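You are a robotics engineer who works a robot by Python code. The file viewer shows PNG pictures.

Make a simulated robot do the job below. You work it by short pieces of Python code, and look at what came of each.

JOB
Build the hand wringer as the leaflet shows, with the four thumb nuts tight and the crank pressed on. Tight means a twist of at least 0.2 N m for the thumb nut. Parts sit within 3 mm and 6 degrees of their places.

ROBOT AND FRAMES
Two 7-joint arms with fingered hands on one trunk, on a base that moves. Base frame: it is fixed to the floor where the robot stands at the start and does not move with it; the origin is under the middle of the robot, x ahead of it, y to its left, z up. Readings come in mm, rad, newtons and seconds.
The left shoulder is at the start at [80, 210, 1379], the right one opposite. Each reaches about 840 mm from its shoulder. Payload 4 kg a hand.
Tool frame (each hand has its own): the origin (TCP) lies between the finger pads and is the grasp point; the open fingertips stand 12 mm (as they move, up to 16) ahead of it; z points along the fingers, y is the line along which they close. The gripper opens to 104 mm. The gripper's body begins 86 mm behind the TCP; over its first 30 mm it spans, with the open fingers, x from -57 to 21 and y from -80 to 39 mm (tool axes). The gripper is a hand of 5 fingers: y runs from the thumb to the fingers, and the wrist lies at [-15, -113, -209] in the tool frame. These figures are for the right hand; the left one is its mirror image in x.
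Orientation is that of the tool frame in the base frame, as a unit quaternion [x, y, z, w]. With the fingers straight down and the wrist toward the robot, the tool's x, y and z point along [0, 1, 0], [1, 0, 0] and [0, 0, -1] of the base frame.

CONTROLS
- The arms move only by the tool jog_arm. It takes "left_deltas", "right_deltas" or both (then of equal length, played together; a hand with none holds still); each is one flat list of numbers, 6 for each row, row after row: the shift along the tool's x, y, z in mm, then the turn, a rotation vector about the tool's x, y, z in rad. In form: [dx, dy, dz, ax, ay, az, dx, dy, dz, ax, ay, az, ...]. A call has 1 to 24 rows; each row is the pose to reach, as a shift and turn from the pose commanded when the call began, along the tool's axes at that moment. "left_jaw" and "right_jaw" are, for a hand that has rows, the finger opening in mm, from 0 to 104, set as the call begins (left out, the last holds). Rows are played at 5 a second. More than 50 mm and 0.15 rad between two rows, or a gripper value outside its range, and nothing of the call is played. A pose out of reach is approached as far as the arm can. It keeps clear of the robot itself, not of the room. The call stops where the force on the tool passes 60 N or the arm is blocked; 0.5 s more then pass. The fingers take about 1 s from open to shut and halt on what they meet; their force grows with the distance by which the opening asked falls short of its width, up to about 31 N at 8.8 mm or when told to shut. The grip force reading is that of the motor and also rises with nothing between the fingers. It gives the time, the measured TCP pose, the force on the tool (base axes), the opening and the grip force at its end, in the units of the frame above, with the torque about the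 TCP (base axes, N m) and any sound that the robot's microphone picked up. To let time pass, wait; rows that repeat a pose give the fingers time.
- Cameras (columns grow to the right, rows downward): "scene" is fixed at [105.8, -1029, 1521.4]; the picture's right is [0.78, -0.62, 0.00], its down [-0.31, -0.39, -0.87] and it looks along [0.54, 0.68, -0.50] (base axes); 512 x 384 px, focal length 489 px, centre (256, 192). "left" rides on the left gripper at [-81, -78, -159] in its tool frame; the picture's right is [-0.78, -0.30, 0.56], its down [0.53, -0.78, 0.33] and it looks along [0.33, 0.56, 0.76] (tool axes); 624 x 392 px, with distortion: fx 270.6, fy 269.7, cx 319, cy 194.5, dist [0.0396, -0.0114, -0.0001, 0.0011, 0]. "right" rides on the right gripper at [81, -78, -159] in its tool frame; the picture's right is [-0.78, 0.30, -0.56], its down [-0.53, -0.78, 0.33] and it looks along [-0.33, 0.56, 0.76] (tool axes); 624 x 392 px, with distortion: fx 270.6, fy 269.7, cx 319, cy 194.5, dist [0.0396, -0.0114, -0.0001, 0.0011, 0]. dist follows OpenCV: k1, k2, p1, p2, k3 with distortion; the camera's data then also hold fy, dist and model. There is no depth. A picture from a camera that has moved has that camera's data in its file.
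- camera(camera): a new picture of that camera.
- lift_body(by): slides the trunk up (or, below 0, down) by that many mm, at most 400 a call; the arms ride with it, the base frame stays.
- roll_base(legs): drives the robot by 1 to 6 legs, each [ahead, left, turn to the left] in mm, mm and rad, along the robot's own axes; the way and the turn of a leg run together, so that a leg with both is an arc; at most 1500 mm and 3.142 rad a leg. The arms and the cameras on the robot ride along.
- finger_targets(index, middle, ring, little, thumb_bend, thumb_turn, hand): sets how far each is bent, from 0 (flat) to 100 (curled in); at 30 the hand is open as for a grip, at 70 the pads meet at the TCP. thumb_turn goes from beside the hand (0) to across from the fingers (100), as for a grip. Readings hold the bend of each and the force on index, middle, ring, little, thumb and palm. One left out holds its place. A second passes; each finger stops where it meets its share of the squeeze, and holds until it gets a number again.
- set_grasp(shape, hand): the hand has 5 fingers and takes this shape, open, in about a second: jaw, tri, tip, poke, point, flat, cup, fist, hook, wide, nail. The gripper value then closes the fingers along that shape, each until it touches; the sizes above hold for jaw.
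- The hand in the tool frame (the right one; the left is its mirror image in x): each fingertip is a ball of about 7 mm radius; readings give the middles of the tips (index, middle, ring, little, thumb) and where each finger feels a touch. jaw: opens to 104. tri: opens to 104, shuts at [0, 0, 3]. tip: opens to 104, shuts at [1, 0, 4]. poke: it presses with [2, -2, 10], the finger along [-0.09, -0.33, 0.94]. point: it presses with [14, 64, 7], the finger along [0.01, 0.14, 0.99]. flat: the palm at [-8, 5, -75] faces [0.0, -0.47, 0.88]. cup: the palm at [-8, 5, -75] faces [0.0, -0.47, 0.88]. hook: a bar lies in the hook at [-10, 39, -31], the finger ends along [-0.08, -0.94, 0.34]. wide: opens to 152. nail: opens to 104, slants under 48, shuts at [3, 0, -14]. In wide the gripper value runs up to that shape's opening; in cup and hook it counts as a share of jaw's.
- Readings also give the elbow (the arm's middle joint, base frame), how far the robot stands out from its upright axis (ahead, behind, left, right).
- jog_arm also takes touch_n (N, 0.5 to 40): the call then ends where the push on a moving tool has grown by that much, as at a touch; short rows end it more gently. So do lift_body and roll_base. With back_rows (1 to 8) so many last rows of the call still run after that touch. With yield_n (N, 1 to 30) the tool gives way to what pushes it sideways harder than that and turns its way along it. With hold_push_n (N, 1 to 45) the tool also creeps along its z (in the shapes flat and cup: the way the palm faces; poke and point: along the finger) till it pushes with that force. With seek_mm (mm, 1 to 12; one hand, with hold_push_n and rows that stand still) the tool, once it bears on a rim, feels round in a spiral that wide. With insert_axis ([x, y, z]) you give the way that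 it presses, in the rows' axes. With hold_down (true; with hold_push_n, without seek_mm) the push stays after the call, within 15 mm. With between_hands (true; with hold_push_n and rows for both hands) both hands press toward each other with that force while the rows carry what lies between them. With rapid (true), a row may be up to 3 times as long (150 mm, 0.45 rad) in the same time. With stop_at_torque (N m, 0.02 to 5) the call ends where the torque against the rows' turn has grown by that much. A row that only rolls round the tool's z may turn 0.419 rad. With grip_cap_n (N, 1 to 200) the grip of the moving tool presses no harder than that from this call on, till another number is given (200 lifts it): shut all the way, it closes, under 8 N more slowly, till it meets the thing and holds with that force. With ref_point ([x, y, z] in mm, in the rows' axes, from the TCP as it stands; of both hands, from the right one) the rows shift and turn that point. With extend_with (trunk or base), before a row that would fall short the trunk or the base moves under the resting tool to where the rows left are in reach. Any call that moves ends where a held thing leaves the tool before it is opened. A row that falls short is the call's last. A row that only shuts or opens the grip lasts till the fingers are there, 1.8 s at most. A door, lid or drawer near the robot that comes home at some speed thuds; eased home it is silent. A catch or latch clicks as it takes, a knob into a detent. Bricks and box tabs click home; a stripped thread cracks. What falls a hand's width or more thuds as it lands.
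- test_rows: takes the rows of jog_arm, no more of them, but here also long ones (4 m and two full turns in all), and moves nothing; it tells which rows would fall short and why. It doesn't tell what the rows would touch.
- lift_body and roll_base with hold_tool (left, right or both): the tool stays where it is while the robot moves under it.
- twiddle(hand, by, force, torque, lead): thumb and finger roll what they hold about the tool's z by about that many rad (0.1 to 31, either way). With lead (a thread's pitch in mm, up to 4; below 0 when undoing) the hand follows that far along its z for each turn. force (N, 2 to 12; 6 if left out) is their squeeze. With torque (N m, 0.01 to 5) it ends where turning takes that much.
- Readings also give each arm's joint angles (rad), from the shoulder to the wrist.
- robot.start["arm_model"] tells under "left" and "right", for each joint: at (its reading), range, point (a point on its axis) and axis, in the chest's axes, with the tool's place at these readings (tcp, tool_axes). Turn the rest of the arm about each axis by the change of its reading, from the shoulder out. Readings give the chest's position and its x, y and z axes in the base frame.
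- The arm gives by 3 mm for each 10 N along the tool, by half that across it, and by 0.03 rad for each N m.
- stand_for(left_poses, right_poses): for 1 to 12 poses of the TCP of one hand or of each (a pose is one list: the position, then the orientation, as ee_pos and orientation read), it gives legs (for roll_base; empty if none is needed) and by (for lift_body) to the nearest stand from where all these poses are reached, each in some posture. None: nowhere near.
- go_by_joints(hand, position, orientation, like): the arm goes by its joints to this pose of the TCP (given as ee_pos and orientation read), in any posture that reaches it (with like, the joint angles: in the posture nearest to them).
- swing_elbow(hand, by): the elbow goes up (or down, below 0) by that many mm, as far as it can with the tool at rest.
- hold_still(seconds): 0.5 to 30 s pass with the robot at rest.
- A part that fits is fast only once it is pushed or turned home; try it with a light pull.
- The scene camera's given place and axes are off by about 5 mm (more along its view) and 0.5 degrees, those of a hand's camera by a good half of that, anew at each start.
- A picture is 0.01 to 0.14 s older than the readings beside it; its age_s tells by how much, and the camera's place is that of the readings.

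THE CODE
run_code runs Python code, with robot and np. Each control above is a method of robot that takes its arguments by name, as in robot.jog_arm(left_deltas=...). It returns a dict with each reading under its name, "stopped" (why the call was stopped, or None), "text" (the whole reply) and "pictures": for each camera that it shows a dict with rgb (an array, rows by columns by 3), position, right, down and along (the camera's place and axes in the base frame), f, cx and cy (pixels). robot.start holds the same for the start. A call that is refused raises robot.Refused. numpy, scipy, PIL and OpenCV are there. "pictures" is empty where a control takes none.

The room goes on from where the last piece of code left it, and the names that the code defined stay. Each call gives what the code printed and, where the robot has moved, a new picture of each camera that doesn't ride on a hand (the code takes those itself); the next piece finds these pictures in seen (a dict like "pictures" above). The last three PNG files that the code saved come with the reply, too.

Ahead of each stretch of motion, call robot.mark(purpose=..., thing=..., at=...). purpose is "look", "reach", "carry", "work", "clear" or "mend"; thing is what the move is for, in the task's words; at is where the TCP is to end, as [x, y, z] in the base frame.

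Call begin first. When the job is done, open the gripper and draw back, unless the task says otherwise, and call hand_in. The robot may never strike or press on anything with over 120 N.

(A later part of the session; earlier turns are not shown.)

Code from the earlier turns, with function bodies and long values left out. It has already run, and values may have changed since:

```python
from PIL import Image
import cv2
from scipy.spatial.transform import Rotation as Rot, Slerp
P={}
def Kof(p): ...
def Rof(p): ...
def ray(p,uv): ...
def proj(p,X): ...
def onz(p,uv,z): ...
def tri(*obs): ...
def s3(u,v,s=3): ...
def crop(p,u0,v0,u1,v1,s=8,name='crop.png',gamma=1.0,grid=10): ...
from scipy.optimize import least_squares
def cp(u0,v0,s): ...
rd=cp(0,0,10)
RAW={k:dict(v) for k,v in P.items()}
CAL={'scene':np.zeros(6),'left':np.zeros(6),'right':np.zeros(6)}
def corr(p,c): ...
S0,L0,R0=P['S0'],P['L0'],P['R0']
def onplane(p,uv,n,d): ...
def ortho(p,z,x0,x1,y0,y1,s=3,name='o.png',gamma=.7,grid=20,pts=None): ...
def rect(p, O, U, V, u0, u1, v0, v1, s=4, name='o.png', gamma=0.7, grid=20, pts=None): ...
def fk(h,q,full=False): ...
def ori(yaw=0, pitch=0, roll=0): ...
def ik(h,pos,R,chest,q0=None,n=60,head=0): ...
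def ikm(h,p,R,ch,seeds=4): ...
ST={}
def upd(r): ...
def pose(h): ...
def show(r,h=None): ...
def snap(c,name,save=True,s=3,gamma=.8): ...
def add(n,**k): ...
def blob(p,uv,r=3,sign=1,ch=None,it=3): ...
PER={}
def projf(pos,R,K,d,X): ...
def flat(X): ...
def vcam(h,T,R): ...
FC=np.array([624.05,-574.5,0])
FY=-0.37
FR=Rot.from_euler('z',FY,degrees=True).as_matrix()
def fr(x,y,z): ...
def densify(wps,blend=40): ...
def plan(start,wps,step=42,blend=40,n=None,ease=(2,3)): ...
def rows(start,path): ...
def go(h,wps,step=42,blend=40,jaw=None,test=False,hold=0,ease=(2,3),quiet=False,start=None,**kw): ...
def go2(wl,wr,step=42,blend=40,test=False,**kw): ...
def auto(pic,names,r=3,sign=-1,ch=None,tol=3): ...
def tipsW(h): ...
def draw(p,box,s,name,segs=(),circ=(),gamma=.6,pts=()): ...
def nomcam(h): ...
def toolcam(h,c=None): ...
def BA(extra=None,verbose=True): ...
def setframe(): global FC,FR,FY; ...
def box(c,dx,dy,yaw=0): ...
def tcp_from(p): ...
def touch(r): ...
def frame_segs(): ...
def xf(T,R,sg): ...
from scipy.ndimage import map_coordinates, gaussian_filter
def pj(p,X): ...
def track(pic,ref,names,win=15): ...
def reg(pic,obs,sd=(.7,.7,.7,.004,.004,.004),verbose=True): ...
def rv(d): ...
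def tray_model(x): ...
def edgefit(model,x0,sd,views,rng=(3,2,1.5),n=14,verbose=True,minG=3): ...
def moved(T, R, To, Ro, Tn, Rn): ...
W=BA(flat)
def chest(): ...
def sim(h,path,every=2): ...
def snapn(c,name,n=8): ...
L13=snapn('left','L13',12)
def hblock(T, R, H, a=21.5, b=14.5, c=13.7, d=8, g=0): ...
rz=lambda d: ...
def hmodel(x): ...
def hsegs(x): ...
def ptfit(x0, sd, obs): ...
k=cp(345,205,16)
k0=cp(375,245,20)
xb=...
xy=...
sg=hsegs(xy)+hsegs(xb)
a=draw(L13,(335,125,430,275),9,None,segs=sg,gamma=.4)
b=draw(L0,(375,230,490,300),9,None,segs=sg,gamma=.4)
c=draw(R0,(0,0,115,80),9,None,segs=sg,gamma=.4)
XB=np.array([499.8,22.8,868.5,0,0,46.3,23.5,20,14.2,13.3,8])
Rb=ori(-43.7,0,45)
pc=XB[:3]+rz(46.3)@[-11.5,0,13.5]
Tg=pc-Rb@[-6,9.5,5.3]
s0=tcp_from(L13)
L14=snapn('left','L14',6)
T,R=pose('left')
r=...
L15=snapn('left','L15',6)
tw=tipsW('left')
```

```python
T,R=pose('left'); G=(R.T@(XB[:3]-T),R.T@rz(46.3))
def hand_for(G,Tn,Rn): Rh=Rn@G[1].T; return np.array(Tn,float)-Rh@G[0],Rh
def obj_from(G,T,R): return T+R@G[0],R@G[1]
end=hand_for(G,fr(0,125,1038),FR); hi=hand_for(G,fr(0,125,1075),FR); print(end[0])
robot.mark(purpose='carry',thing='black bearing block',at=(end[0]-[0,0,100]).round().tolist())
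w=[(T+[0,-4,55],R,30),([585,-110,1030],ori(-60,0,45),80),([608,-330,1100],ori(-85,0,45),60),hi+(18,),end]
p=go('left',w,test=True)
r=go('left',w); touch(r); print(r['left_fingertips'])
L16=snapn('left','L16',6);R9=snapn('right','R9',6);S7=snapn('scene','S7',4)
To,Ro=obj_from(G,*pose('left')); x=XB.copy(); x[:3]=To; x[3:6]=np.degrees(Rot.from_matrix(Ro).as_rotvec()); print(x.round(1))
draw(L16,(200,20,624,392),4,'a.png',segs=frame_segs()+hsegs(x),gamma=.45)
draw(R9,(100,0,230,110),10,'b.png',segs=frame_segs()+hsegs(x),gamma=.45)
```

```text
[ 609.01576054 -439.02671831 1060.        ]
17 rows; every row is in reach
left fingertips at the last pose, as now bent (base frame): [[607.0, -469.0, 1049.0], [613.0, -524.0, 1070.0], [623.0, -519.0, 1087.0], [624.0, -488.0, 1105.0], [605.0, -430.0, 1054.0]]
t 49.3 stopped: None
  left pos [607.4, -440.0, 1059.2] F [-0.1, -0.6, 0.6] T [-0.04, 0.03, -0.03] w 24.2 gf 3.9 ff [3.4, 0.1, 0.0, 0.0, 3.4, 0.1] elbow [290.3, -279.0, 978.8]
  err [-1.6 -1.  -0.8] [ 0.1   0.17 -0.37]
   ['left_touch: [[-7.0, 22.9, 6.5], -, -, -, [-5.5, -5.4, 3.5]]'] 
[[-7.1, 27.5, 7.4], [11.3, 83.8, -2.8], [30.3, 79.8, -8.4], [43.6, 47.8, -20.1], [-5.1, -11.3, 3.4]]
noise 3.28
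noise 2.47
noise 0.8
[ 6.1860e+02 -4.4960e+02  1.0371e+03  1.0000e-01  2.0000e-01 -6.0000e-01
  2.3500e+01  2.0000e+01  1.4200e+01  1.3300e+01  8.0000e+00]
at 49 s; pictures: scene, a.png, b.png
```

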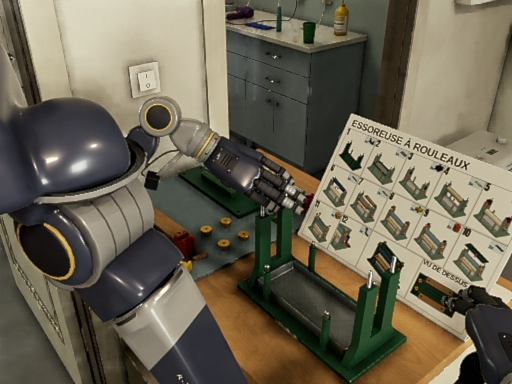

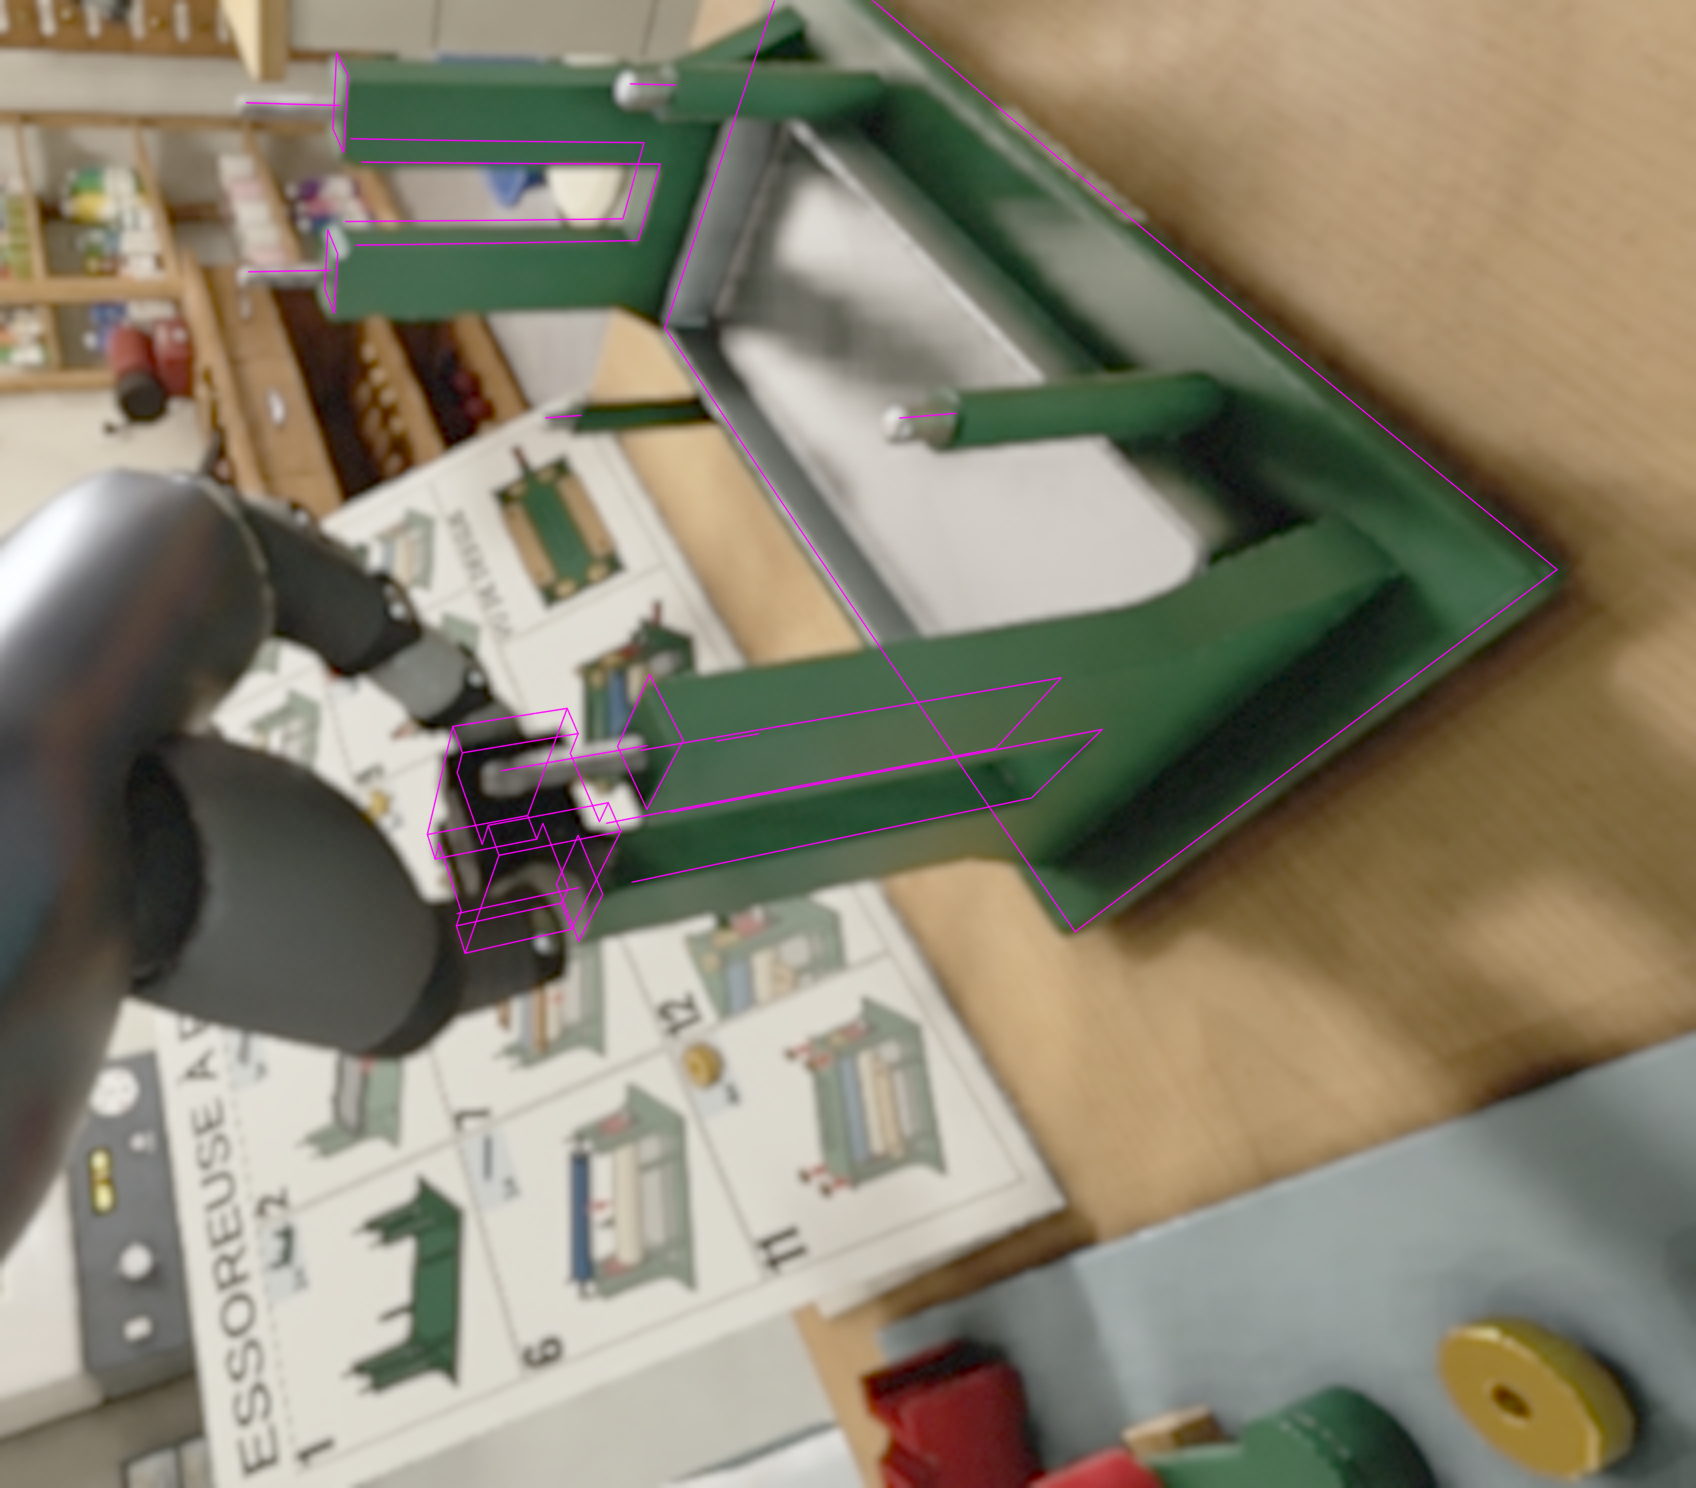

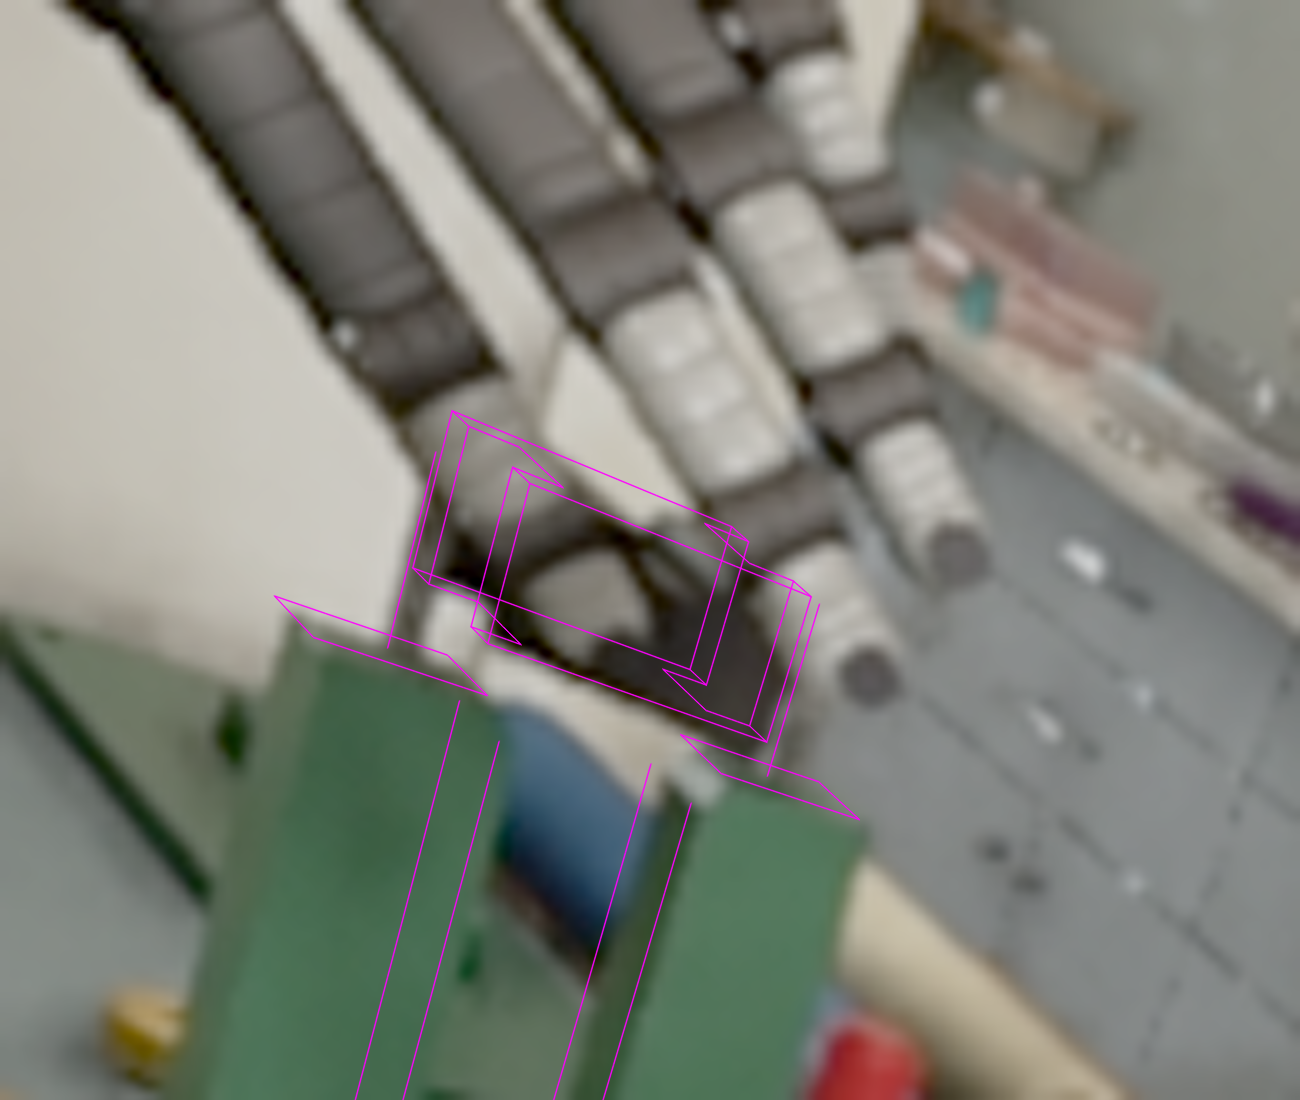

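```python
def isgreen(c): return (c[:,1]>c[:,0]*1.12)&(c[:,1]>c[:,2]*1.08)&(c[:,1]>6)
def isblack(c): return c.max(1)<60
def isred(c): return (c[:,0]>c[:,1]*1.8)&(c[:,0]>15)
def isyellow(c): return (c[:,0]>c[:,2]*1.6)&(c[:,1]>c[:,2]*1.5)&(c[:,1]>c[:,0]*.7)
def anyc(c): return np.ones(len(c),bool)
def frame_model(f,cam):
    # f: cx,cy,yaw,top,slot half,outer half,half thick,half span,slot bottom,post x,post y,post r,stud x,stud r
    cx,cy,yw,top,si,so,ht,hs,sb,px,py,pr,sx_,sr=f; R=rz(yw); C=np.array([cx,cy,0]); E=[]; B=[]
    F=lambda *v:C+R@np.array(v,float)
    def cyl(x,y,z0,z1,r,col):
        A=F(x,y,z0); v=A-cam; n=np.array([-v[1],v[0],0]); n/=np.linalg.norm(n)
        for s in(1,-1): E.append((A+s*r*n,F(x,y,z1)+s*r*n,col))
    for t in(1,-1):
        for s in(1,-1):
            for b in(ht,-ht):
                E.append((F(s*si,t*hs+b,sb+3),F(s*si,t*hs+b,top-6),isgreen)); E.append((F(s*so,t*hs+b,sb+6),F(s*so,t*hs+b,top-2),isgreen))
                E.append((F(s*(si+5),t*hs+b,top),F(s*(so-2),t*hs+b,top),isgreen))
            E.append((F(s*so,t*hs+ht-2,top),F(s*so,t*hs-ht+2,top),isgreen))
            cyl(s*px,t*py,885,938,pr,isgreen); cyl(s*sx_,t*hs,top+5,top+25,sr,anyc)
            B+=[(F(s*(si+so)/2,t*hs,(top+sb)/2),R,np.array([(so-si)/2,ht,(top-sb)/2])),(F(s*px,t*py,908),R,np.array([pr*.85,pr*.85,35])),(F(s*px,t*py,950),R,np.array([3.5,3.5,7.5])),(F(s*sx_,t*hs,top+14),R,np.array([sr*.85,sr*.85,15]))]
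        for b in(ht,-ht): E.append((F(-si+2,t*hs+b,sb),F(si-2,t*hs+b,sb),isgreen))
        B.append((F(0,t*hs,(sb+872)/2),R,np.array([so+6,ht,(sb-872)/2])))
    return E,B
def visible(cam,X,B,eps=.45):
    ok=np.ones(len(X),bool)
    for c,R,h in B:
        o=(cam-c)@R; d=(X-cam)@R; d=np.where(np.abs(d)<1e-9,1e-9,d); h=h-eps
        t1=(-h-o)/d;t2=(h-o)/d; lo=np.minimum(t1,t2).max(1);hi=np.maximum(t1,t2).min(1); ok&=~((lo<hi)&(lo<1)&(hi>0))
    return ok
def measure(p,E,B,R_,spacing=3,mask=None,minG=.06):
    img=p['rgb'].astype(float); out=[]; ss=np.arange(-R_-2.5,R_+2.51,.1); cam=p['position']
    for k,(A,Bb,col) in enumerate(E):
        if min((A-cam)@p['along'],(Bb-cam)@p['along'])<25: continue
        L=np.linalg.norm(pj(p,A)-pj(p,Bb)); n=int(np.clip(L/spacing,1,20)); ts=(np.arange(n)+.5)/n; X=A+ts[:,None]*(Bb-A)
        if L<1.5: continue
        U=pj(p,X); D=pj(p,X+.01*(Bb-A))-U; D/=np.linalg.norm(D,axis=1)[:,None]; N=D[:,::-1]*[1,-1]
        ok=visible(cam,X,B)&(U.min(1)>R_+4)&(U[:,0]<img.shape[1]-R_-5)&(U[:,1]<img.shape[0]-R_-5)
        if mask is not None: ok&=mask[U[:,1].clip(0,img.shape[0]-1).astype(int),U[:,0].clip(0,img.shape[1]-1).astype(int)]==0
        for t,u,nn,dd in zip(ts[ok],U[ok],N[ok],D[ok]):
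            pr=0
            for a in(-1,0,1):
                q=u+a*dd+ss[:,None]*nn; pr=pr+np.stack([map_coordinates(img[...,c],[q[:,1],q[:,0]],order=1) for c in range(3)],1)/3
            G=np.linalg.norm(pr[26:-14]-pr[14:-26],axis=1); s_=ss[20:-20]; j=np.argmax(G*(1-.3*(s_/R_)**2))
            if not(0<j<len(G)-1) or G[j]<2.5 or G[j]/(np.linalg.norm(pr[j+20])+25)<minG: continue
            if not col(pr[[j,j+40]]).any(): continue
            w=np.clip(G-.7*G[j],0,None)*(np.abs(np.arange(len(G))-j)<=12); out.append((k,t,*(u+nn*(w@s_)/w.sum()),*nn))
    return np.array(out).reshape(-1,6)
def resid(p,E,m):
    if not len(m): return np.zeros(0)
    A=np.array([e[0] for e in E]);Bb=np.array([e[1] for e in E]); k=m[:,0].astype(int); X=A[k]+m[:,1:2]*(Bb[k]-A[k])
    return ((pj(p,X)-m[:,2:4])*m[:,4:6]).sum(1)
def handmask(h):
    m=np.zeros((392,624),np.uint8)
    poly=[(0,228),(85,228),(175,165),(225,132),(262,132),(320,165),(335,200),(300,215),(315,255),(360,255),(372,335),(320,335),(235,285),(180,392),(0,392)] if h=='left' else [(624,250),(560,245),(470,170),(420,138),(370,140),(315,170),(320,200),(375,215),(330,245),(265,320),(270,355),(410,300),(480,392),(624,392)]
    cv2.fillPoly(m,[np.array(poly,np.int32)],1); return m
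MASK={'left':handmask('left'),'right':handmask('right'),'scene':None}
FP=np.array([FC[0],FC[1],FY,1028,14,39.5,7.5,125,915,57.8,75,6.7,27.6,3.4]); EXTRA=[(fr(0,0,883),FR,np.array([48,114,11]))]
def setper(pic,x): c=P[pic]['cam']; PER[pic]=x; P[pic]=corr(RAW[pic],CAL[c]+x); P[pic]['cam']=c; globals()[pic]=P[pic]
SDP=np.array([.8,.8,.8,.003,.003,.003])
def regE(pic,rng=(4,2,1.2),verbose=True,extra=()):
    c=P[pic]['cam']; x=np.array(PER.get(pic,np.zeros(6)),float)
    for R_ in rng:
        p=corr(RAW[pic],CAL[c]+x); E,B=frame_model(FP,p['position']); m=measure(p,E,B+EXTRA+list(extra),R_,mask=MASK[c])
        s=least_squares(lambda y:np.r_[resid(corr(RAW[pic],CAL[c]+y),E,m)/.7,y/SDP],x,loss='cauchy',f_scale=1.,x_scale=SDP); x=s.x
    setper(pic,x)
    if verbose: print(pic,'n',len(m),'mad',np.median(np.abs(s.fun[:len(m)]*.7)).round(2),x.round(4).tolist())
    return m
for i in['L1','L7','L8','L9','L10','L16','R1','R2','R7','R9','S0']: regE(i,extra=[]) if i!='S0' else None
pics=['L1','L8','L9','L10','L16','R1','R2']
sdF=np.array([1,1,.3,1.5,1,1,1,1,2,1,1,1,1,.5]); FP0=FP.copy()
for it in range(2):
    MS={}
    for i in pics: E,B=frame_model(FP,P[i]['position']); MS[i]=measure(P[i],E,B+EXTRA,1.8,mask=MASK[P[i]['cam']])
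    def res(y):
        f=y[:14]; r=[(f-FP0)/sdF]
        for j,i in enumerate(pics):
            x=y[14+6*j:20+6*j]; p=corr(RAW[i],CAL[P[i]['cam']]+x); r+=[resid(p,frame_model(f,p['position'])[0],MS[i])/.9,x/SDP*1.3]
        return np.concatenate(r)
    s=least_squares(res,np.r_[FP,np.concatenate([PER[i] for i in pics])],loss='cauchy',x_scale=np.r_[sdF,np.tile(SDP,len(pics))],max_nfev=15)
    FP=s.x[:14]
    for j,i in enumerate(pics): setper(i,s.x[14+6*j:20+6*j])
    print(FP.round(2).tolist())
print({i:PER[i].round(4).tolist() for i in pics})
```

```text
L1 n 108 mad 0.23 [-0.1458, -0.0494, 0.7124, -0.0004, -0.0013, 0.0003]
L7 n 91 mad 0.35 [0.3157, -0.7135, -0.1389, -0.0007, 0.0033, 0.001]
L8 n 196 mad 0.56 [2.882, -2.5351, 1.5215, 0.0076, 0.011, -0.0049]
L9 n 100 mad 0.39 [0.4588, 0.0942, -1.8371, -0.003, 0.0039, -0.0062]
L10 n 210 mad 0.5 [0.0355, -0.3763, 0.2444, -0.0037, 0.0026, 0.0033]
L16 n 293 mad 0.45 [1.9248, -0.6176, 1.6229, -0.0036, 0.0028, 0.001]
R1 n 141 mad 0.24 [0.2151, -0.5217, 0.3657, -0.0027, -0.0019, 0.0031]
R2 n 328 mad 0.38 [-0.0076, 0.8447, 3.3825, -0.0045, 0.0025, 0.0042]
R7 n 329 mad 0.37 [-0.809, -0.5112, 3.8111, -0.0056, 0.0042, 0.0016]
R9 n 327 mad 0.37 [-0.7828, -0.5185, 3.6479, -0.0053, 0.0041, 0.0013]
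[620.41, -573.49, -0.27, 1028.39, 13.81, 40.56, 7.77, 125.02, 914.82, 58.05, 74.98, 7.01, 28.02, 3.06]
[620.45, -573.92, -0.31, 1028.23, 13.77, 40.63, 7.79, 124.86, 914.6, 57.77, 74.87, 7.04, 28.49, 3.0]
{'L1': [0.1345, -0.0975, -0.1948, -0.0021, -0.0006, 0.0011], 'L8': [-0.2752, 0.3484, -0.4956, -0.0056, 0.0006, 0.0025], 'L9': [0.9719, -0.4704, 0.213, -0.0006, 0.0003, -0.0047], 'L10': [-0.2759, -0.2939, -0.0706, -0.0046, 0.0015, 0.0021], 'L16': [0.8594, -1.8227, -0.1838, 0.0011, 0.0007, -0.0001], 'R1': [-0.1628, -0.9974, 2.0944, -0.0007, -0.0007, 0.0003], 'R2': [-0.3488, -0.0401, -0.1157, 0.0, -0.0019, 0.0029]}
at 49 s; pictures: none, as the robot has not moved
```

```python
FC=np.array([FP[0],FP[1],0]);FY=FP[2];FR=rz(FY)
def frame_segs(p=None):
    return [e[:2] for e in frame_model(FP,np.array([0,0,0.]))[0] if e[2] is isgreen and e[0][2]>900]
def block_model(x,col):
    T=x[:3];R=rv(x[3:6]);H,a,b,c,d=x[6:11]; f=lambda *v:T+R@np.array(v,float); E=[]
    for s in(1,-1):
        for t in(1,-1):
            E+=[(f(s*a,t*b,1.5),f(s*a,t*b,H-1.5),col),(f(s*a,t*d,1.5),f(s*a,t*d,H-1.5),col)]
            E+=[(f(s*a,t*(d+1),z),f(s*a,t*(b-1),z),col) for z in(0,H)]+[(f(s*8,t*b,z),f(s*(a-1.5),t*b,z),col) for z in(0,H)]+[(f(s*(c+1),t*d,z),f(s*(a-1.5),t*d,z),col) for z in(0,H)]
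        E+=[(f(s*c,-d+1,z),f(s*c,d-1,z),col) for z in(0,H)]
    B=[(f(0,t*(b+d)/2,H/2),R,np.array([a,(b-d)/2,H/2])) for t in(1,-1)]+[(f(0,0,H/2),R,np.array([c,d+1,H/2]))]
    return E,B
def finger_boxes(h):
    T,R=pose(h); ft=np.array(ST[h+'_fingertips']); B=[]
    for i,tip in enumerate(ft):
        d=np.array([0,-.45,-.9]) if i==4 else np.array([0,.5,-.85]); d/=np.linalg.norm(d); Rl=np.array([[1,0,0],np.cross(d,[1,0,0]),d]).T
        B.append((T+R@(tip+d*12),R@Rl,np.array([9.5,8.5,21])))
    return B
def fitobj(model,x0,sd,pics,occ=(),rng=(3,2,1.2),verbose=True,spacing=2):
    x0=np.array(x0,float);x=x0.copy();sd=np.array(sd,float); free=sd>0
    for R_ in rng:
        MS={}
        for i in pics:
            E,B=model(x,P[i]['position']); MS[i]=measure(P[i],E,B+frame_model(FP,P[i]['position'])[1]+list(occ),R_,spacing=spacing)
        def res(z):
            y=x0.copy();y[free]=z
            return np.concatenate([resid(P[i],model(y,P[i]['position'])[0],MS[i])/.6 for i in pics]+[(z-x0[free])/sd[free]])
        s=least_squares(res,x[free],loss='cauchy',x_scale=sd[free]); x[free]=s.x
    if verbose: print('fit',x.round(2).tolist(),'sd',np.sqrt(np.diag(np.linalg.inv(s.jac.T@s.jac))).round(2).tolist(),{i:len(MS[i]) for i in pics})
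    global LASTM; LASTM=MS
    return x
def drawm(pic,box,s,name,segs,gamma=.45,circ=()):
    a=draw(P[pic],box,s,None,segs=segs,gamma=gamma,circ=circ)
    for m in LASTM.get(pic,[]): cv2.circle(a,(int((m[2]-box[0]+.5)*s),int((m[3]-box[1]+.5)*s)),2,(0,255,255),-1)
    if name: Image.fromarray(a).save(name)
    return a
regE('L16',extra=finger_boxes('left'));regE('R9')
To,Ro=obj_from(G,*tcp_from(L16)); x=XB.copy(); x[:3]=To; x[3:6]=np.degrees(Rot.from_matrix(Ro).as_rotvec()); print(x.round(1))
xk=fitobj(lambda x,c:block_model(x,isblack),x,[1.5,1.5,1.5,2,2,2,.7,.7,.3,.3,.3],['L16','R9'],finger_boxes('left'))
print(FR.T@(xk[:3]-FC))
a=drawm('L16',(295,180,385,270),12,None,frame_segs()+hsegs(xk),gamma=.35); b=drawm('R9',(125,30,195,120),12,None,frame_segs()+hsegs(xk))
Image.fromarray(np.hstack([a,b])).save('a.png'); crop(L16,295,180,385,270,12,'b.png',gamma=.3)
```

```text
L16 n 266 mad 0.28 [0.9075, -1.7984, -0.1048, 0.001, 0.0009, -0.0002]
R9 n 339 mad 0.26 [-1.5141, -1.1791, -0.1259, -0.002, -0.0017, 0.0012]
[ 6.1760e+02 -4.4920e+02  1.0368e+03  1.0000e-01  1.0000e-01 -4.0000e-01
  2.3500e+01  2.0000e+01  1.4200e+01  1.3300e+01  8.0000e+00]
fit [618.02, -447.79, 1036.73, 0.78, 4.74, -0.93, 24.02, 19.64, 14.26, 13.33, 8.4] sd [0.34, 0.54, 0.27, 0.87, 0.59, 1.23, 0.3, 0.38, 0.27, 0.29, 0.32] {'L16': 58, 'R9': 18}
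[  -3.12193255  126.1110367  1036.73063612]
at 49 s; pictures: a.png, b.png
```

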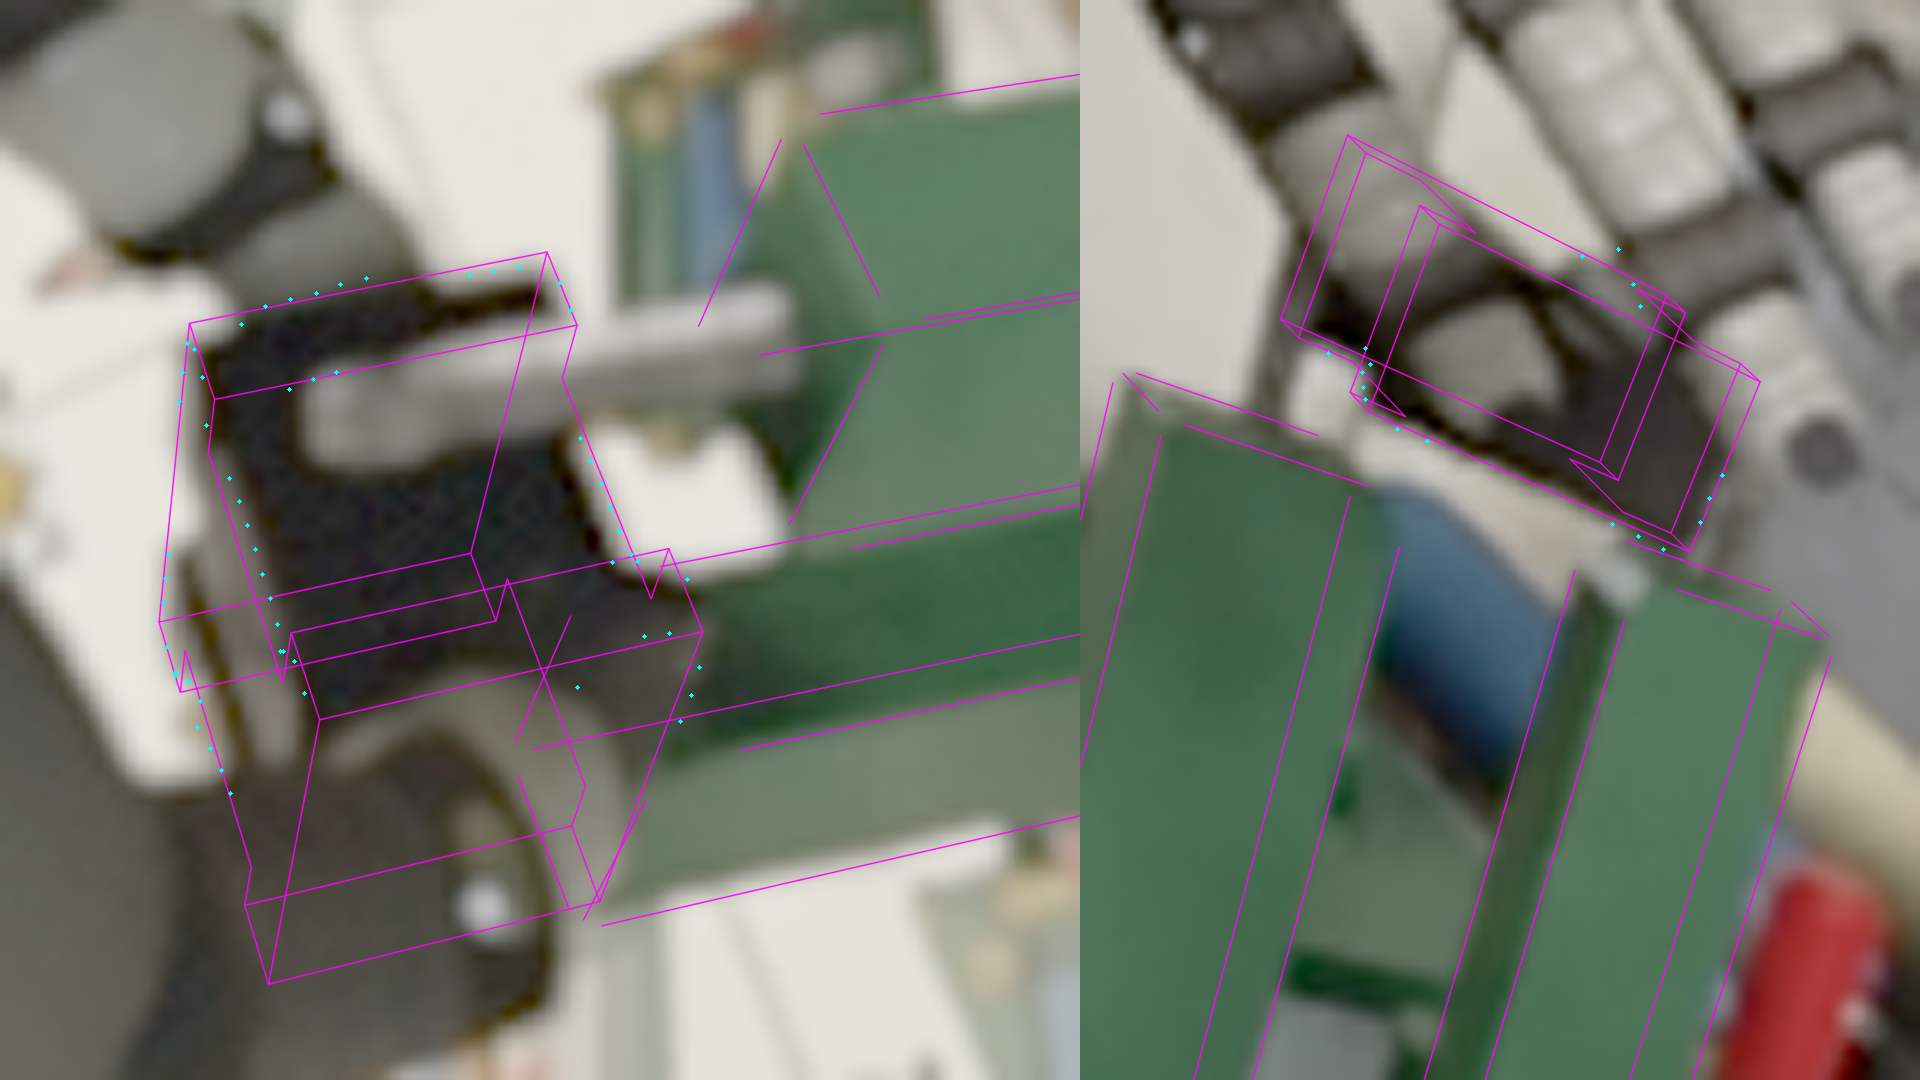

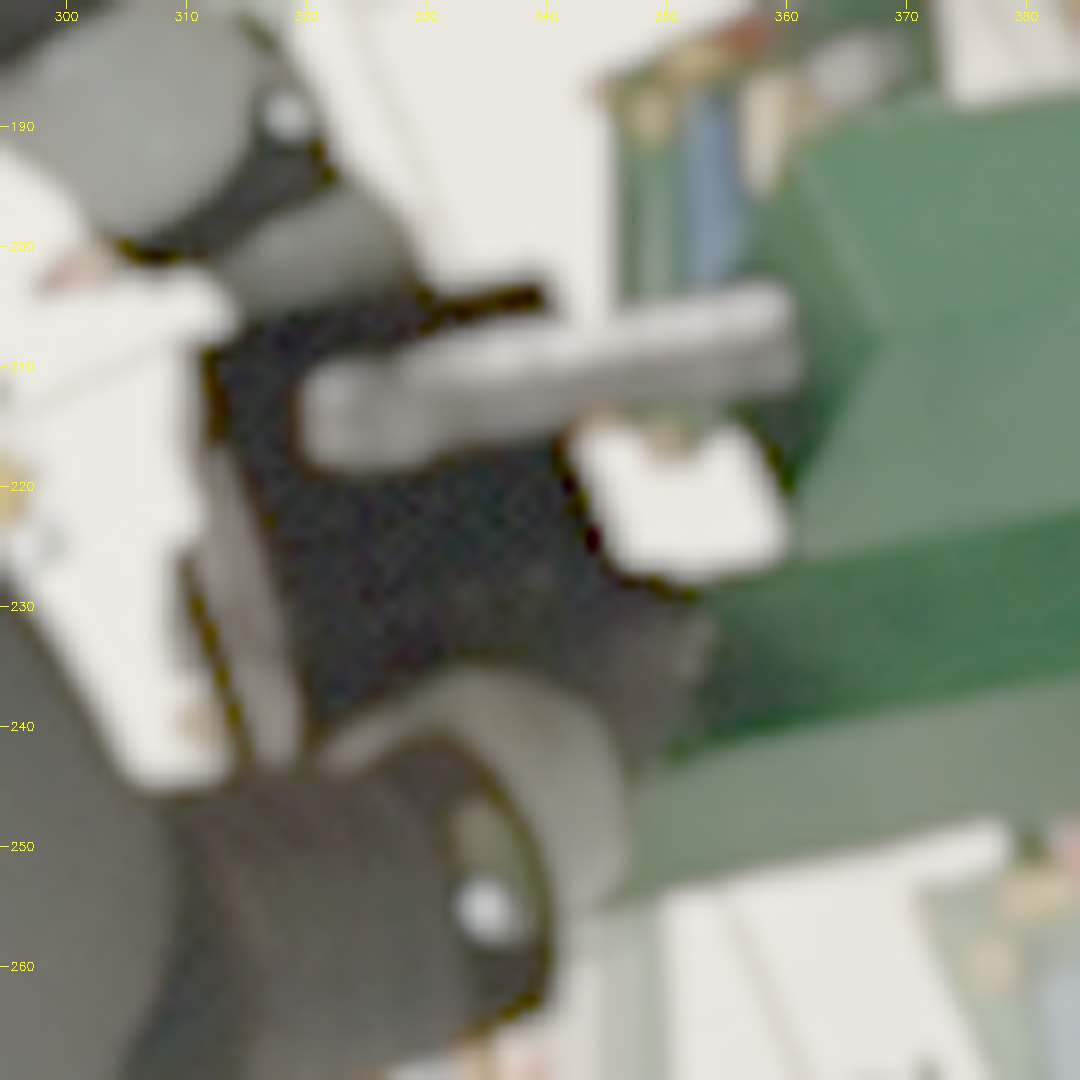

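```python
s0=tcp_from(L16); G=(s0[1].T@(xk[:3]-s0[0]),s0[1].T@rv(xk[3:6]))
YL=124.9
r=go('left',[hand_for(G,fr(0,YL,1034),FR)+(2,),hand_for(G,fr(0,YL,1030.5),FR)],step=4,ease=(0,0),start=s0)
def look_block(name,col,x0,pics_extra=True,box=(295,180,385,270),rbox=(125,30,195,120),h='left',n=5,sd=[1.2,1.2,1.2,1.5,2.5,1.5,0,0,0,0,0],oth='right',save='a.png'):
    snapn(h,name,n); regE(name,extra=finger_boxes(h)); pics=[name]
    if pics_extra: snapn(oth,name+'r',n); regE(name+'r'); pics.append(name+'r')
    To,Ro=obj_from(G,*tcp_from(P[name])); x=np.array(x0,float); x[:3]=To; x[3:6]=np.degrees(Rot.from_matrix(Ro).as_rotvec()); print('pred',(FR.T@(To-FC)).round(1),x[3:6].round(1))
    x=fitobj(lambda x,c:block_model(x,col),x,sd,pics,finger_boxes(h)); print('in frame',(FR.T@(x[:3]-FC)).round(1),(x[3:6]-[0,0,FY]).round(1))
    ims=[drawm(name,box,1080//(box[3]-box[1]),None,frame_segs()+hsegs(x),gamma=.38)]
    if pics_extra: ims.append(drawm(name+'r',rbox,1080//(rbox[3]-rbox[1]),None,frame_segs()+hsegs(x)))
    Image.fromarray(np.hstack(ims)).save(save); return x
XB[6:]=[23.8,19.8,14.2,13.3,8.3]
xk=look_block('L17',isblack,XB)
```

```text
t 50.2 stopped: None
  left pos [609.7, -439.6, 1051.2] F [0.8, 0.9, -0.2] T [0.02, 0.01, 0.0] w 24.2 gf 2.9 ff [3.5, 0.1, 0.1, 0.0, 3.5, 0.0] elbow [272.1, -262.4, 968.2]
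  err [ 2.   1.1 -0.2] [ 0.2  -0.02 -0.15]
noise 3.56
L17 n 267 mad 0.27 [2.0074, -3.042, -0.6477, 0.002, 0.0032, -0.001]
noise 2.36
L17r n 336 mad 0.28 [-1.6788, -1.0582, -0.0977, -0.0026, -0.0019, 0.0017]
pred [8.0000e-01 1.2600e+02 1.0311e+03] [ 0.2 -0.2 -0.3]
fit [621.6, -448.07, 1031.43, -0.33, 2.47, -0.9, 23.8, 19.8, 14.2, 13.3, 8.3] sd [0.4, 0.41, 0.15, 0.89, 0.53, 1.14] {'L17': 51, 'L17r': 14}
in frame [5.0000e-01 1.2580e+02 1.0314e+03] [-0.3  2.5 -0.6]
at 50 s; pictures: scene, a.png
```

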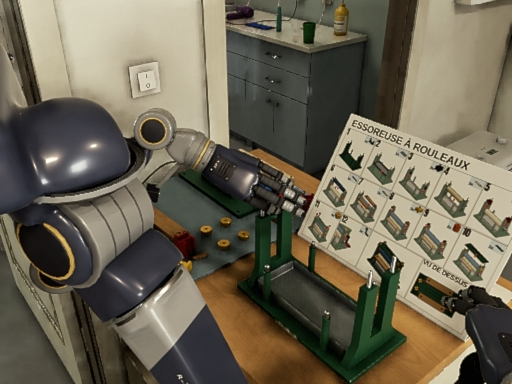

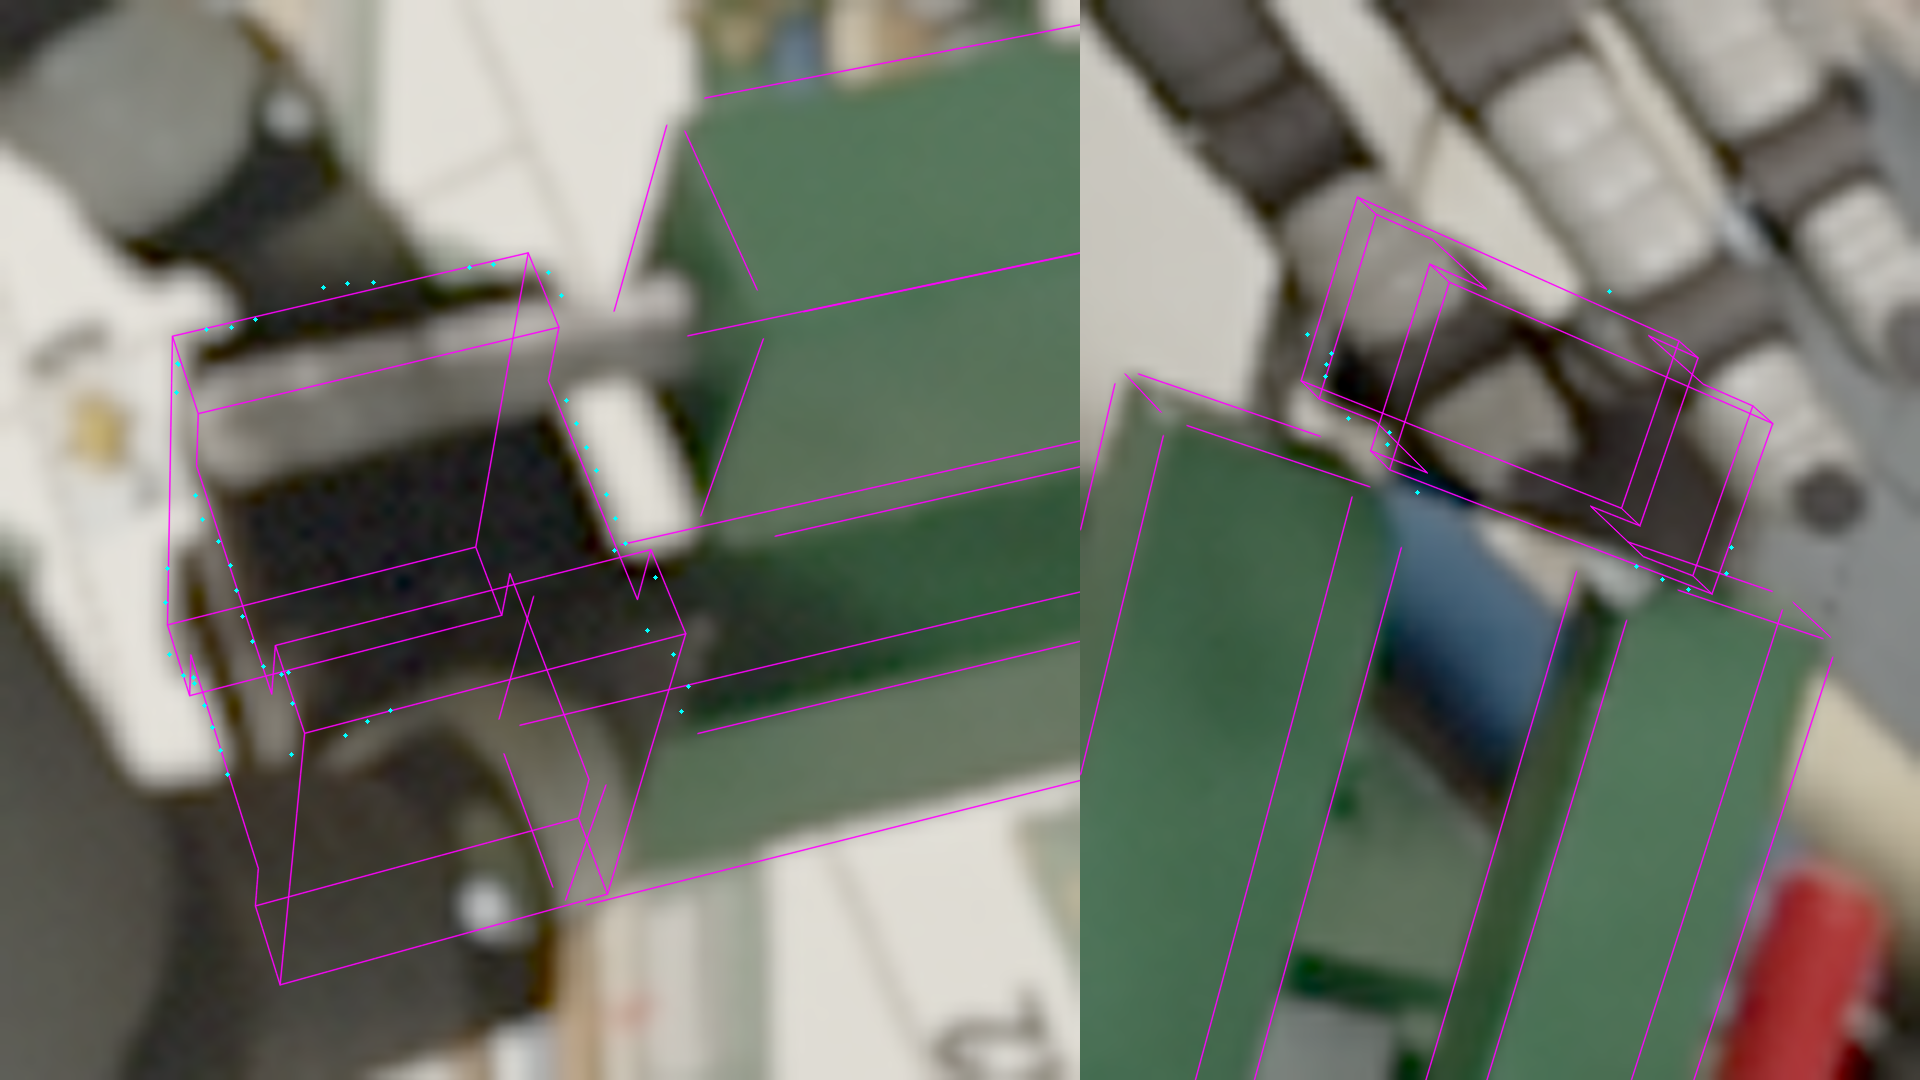

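```python
s0=tcp_from(L17); G=(s0[1].T@(xk[:3]-s0[0]),s0[1].T@rv(xk[3:6]))
r=go('left',[hand_for(G,fr(0,YL-.1,1030.3),FR)+(.5,),hand_for(G,fr(0,YL-.1,1008),FR)],step=3.5,ease=(1,0),start=s0,touch_n=2); touch(r)
xk=look_block('L18',isblack,XB,rbox=(120,40,190,130))
```

```text
t 52.2 stopped: None
  left pos [608.6, -440.8, 1029.0] F [0.2, 1.5, 1.0] T [0.0, 0.01, -0.01] w 24.1 gf 4.2 ff [3.0, 0.0, 0.0, 0.0, 4.4, 0.0] elbow [247.9, -235.5, 964.4]
  err [1.7 0.1 1. ] [-0.18 -0.07 -0.14]
   ['left_touch: [[-6.4, 21.7, 7.0], -, -, -, [-5.3, -4.6, 3.1]]'] 
noise 0.91
L18 n 247 mad 0.26 [1.2691, -3.8198, -0.812, 0.0016, 0.0056, -0.0031]
noise 3.98
L18r n 310 mad 0.28 [-1.87, -0.5434, -0.1253, -0.0041, -0.0027, 0.0016]
pred [3.0000e-01 1.2460e+02 1.0089e+03] [-0.2 -0.4 -0.4]
fit [620.76, -448.34, 1009.49, 1.2, 0.83, -1.51, 23.8, 19.8, 14.2, 13.3, 8.3] sd [1.12, 0.86, 0.21, 0.99, 0.51, 1.59] {'L18': 38, 'L18r': 8}
in frame [-4.0000e-01  1.2560e+02  1.0095e+03] [ 1.2  0.8 -1.2]
at 52 s; pictures: scene, a.png
```

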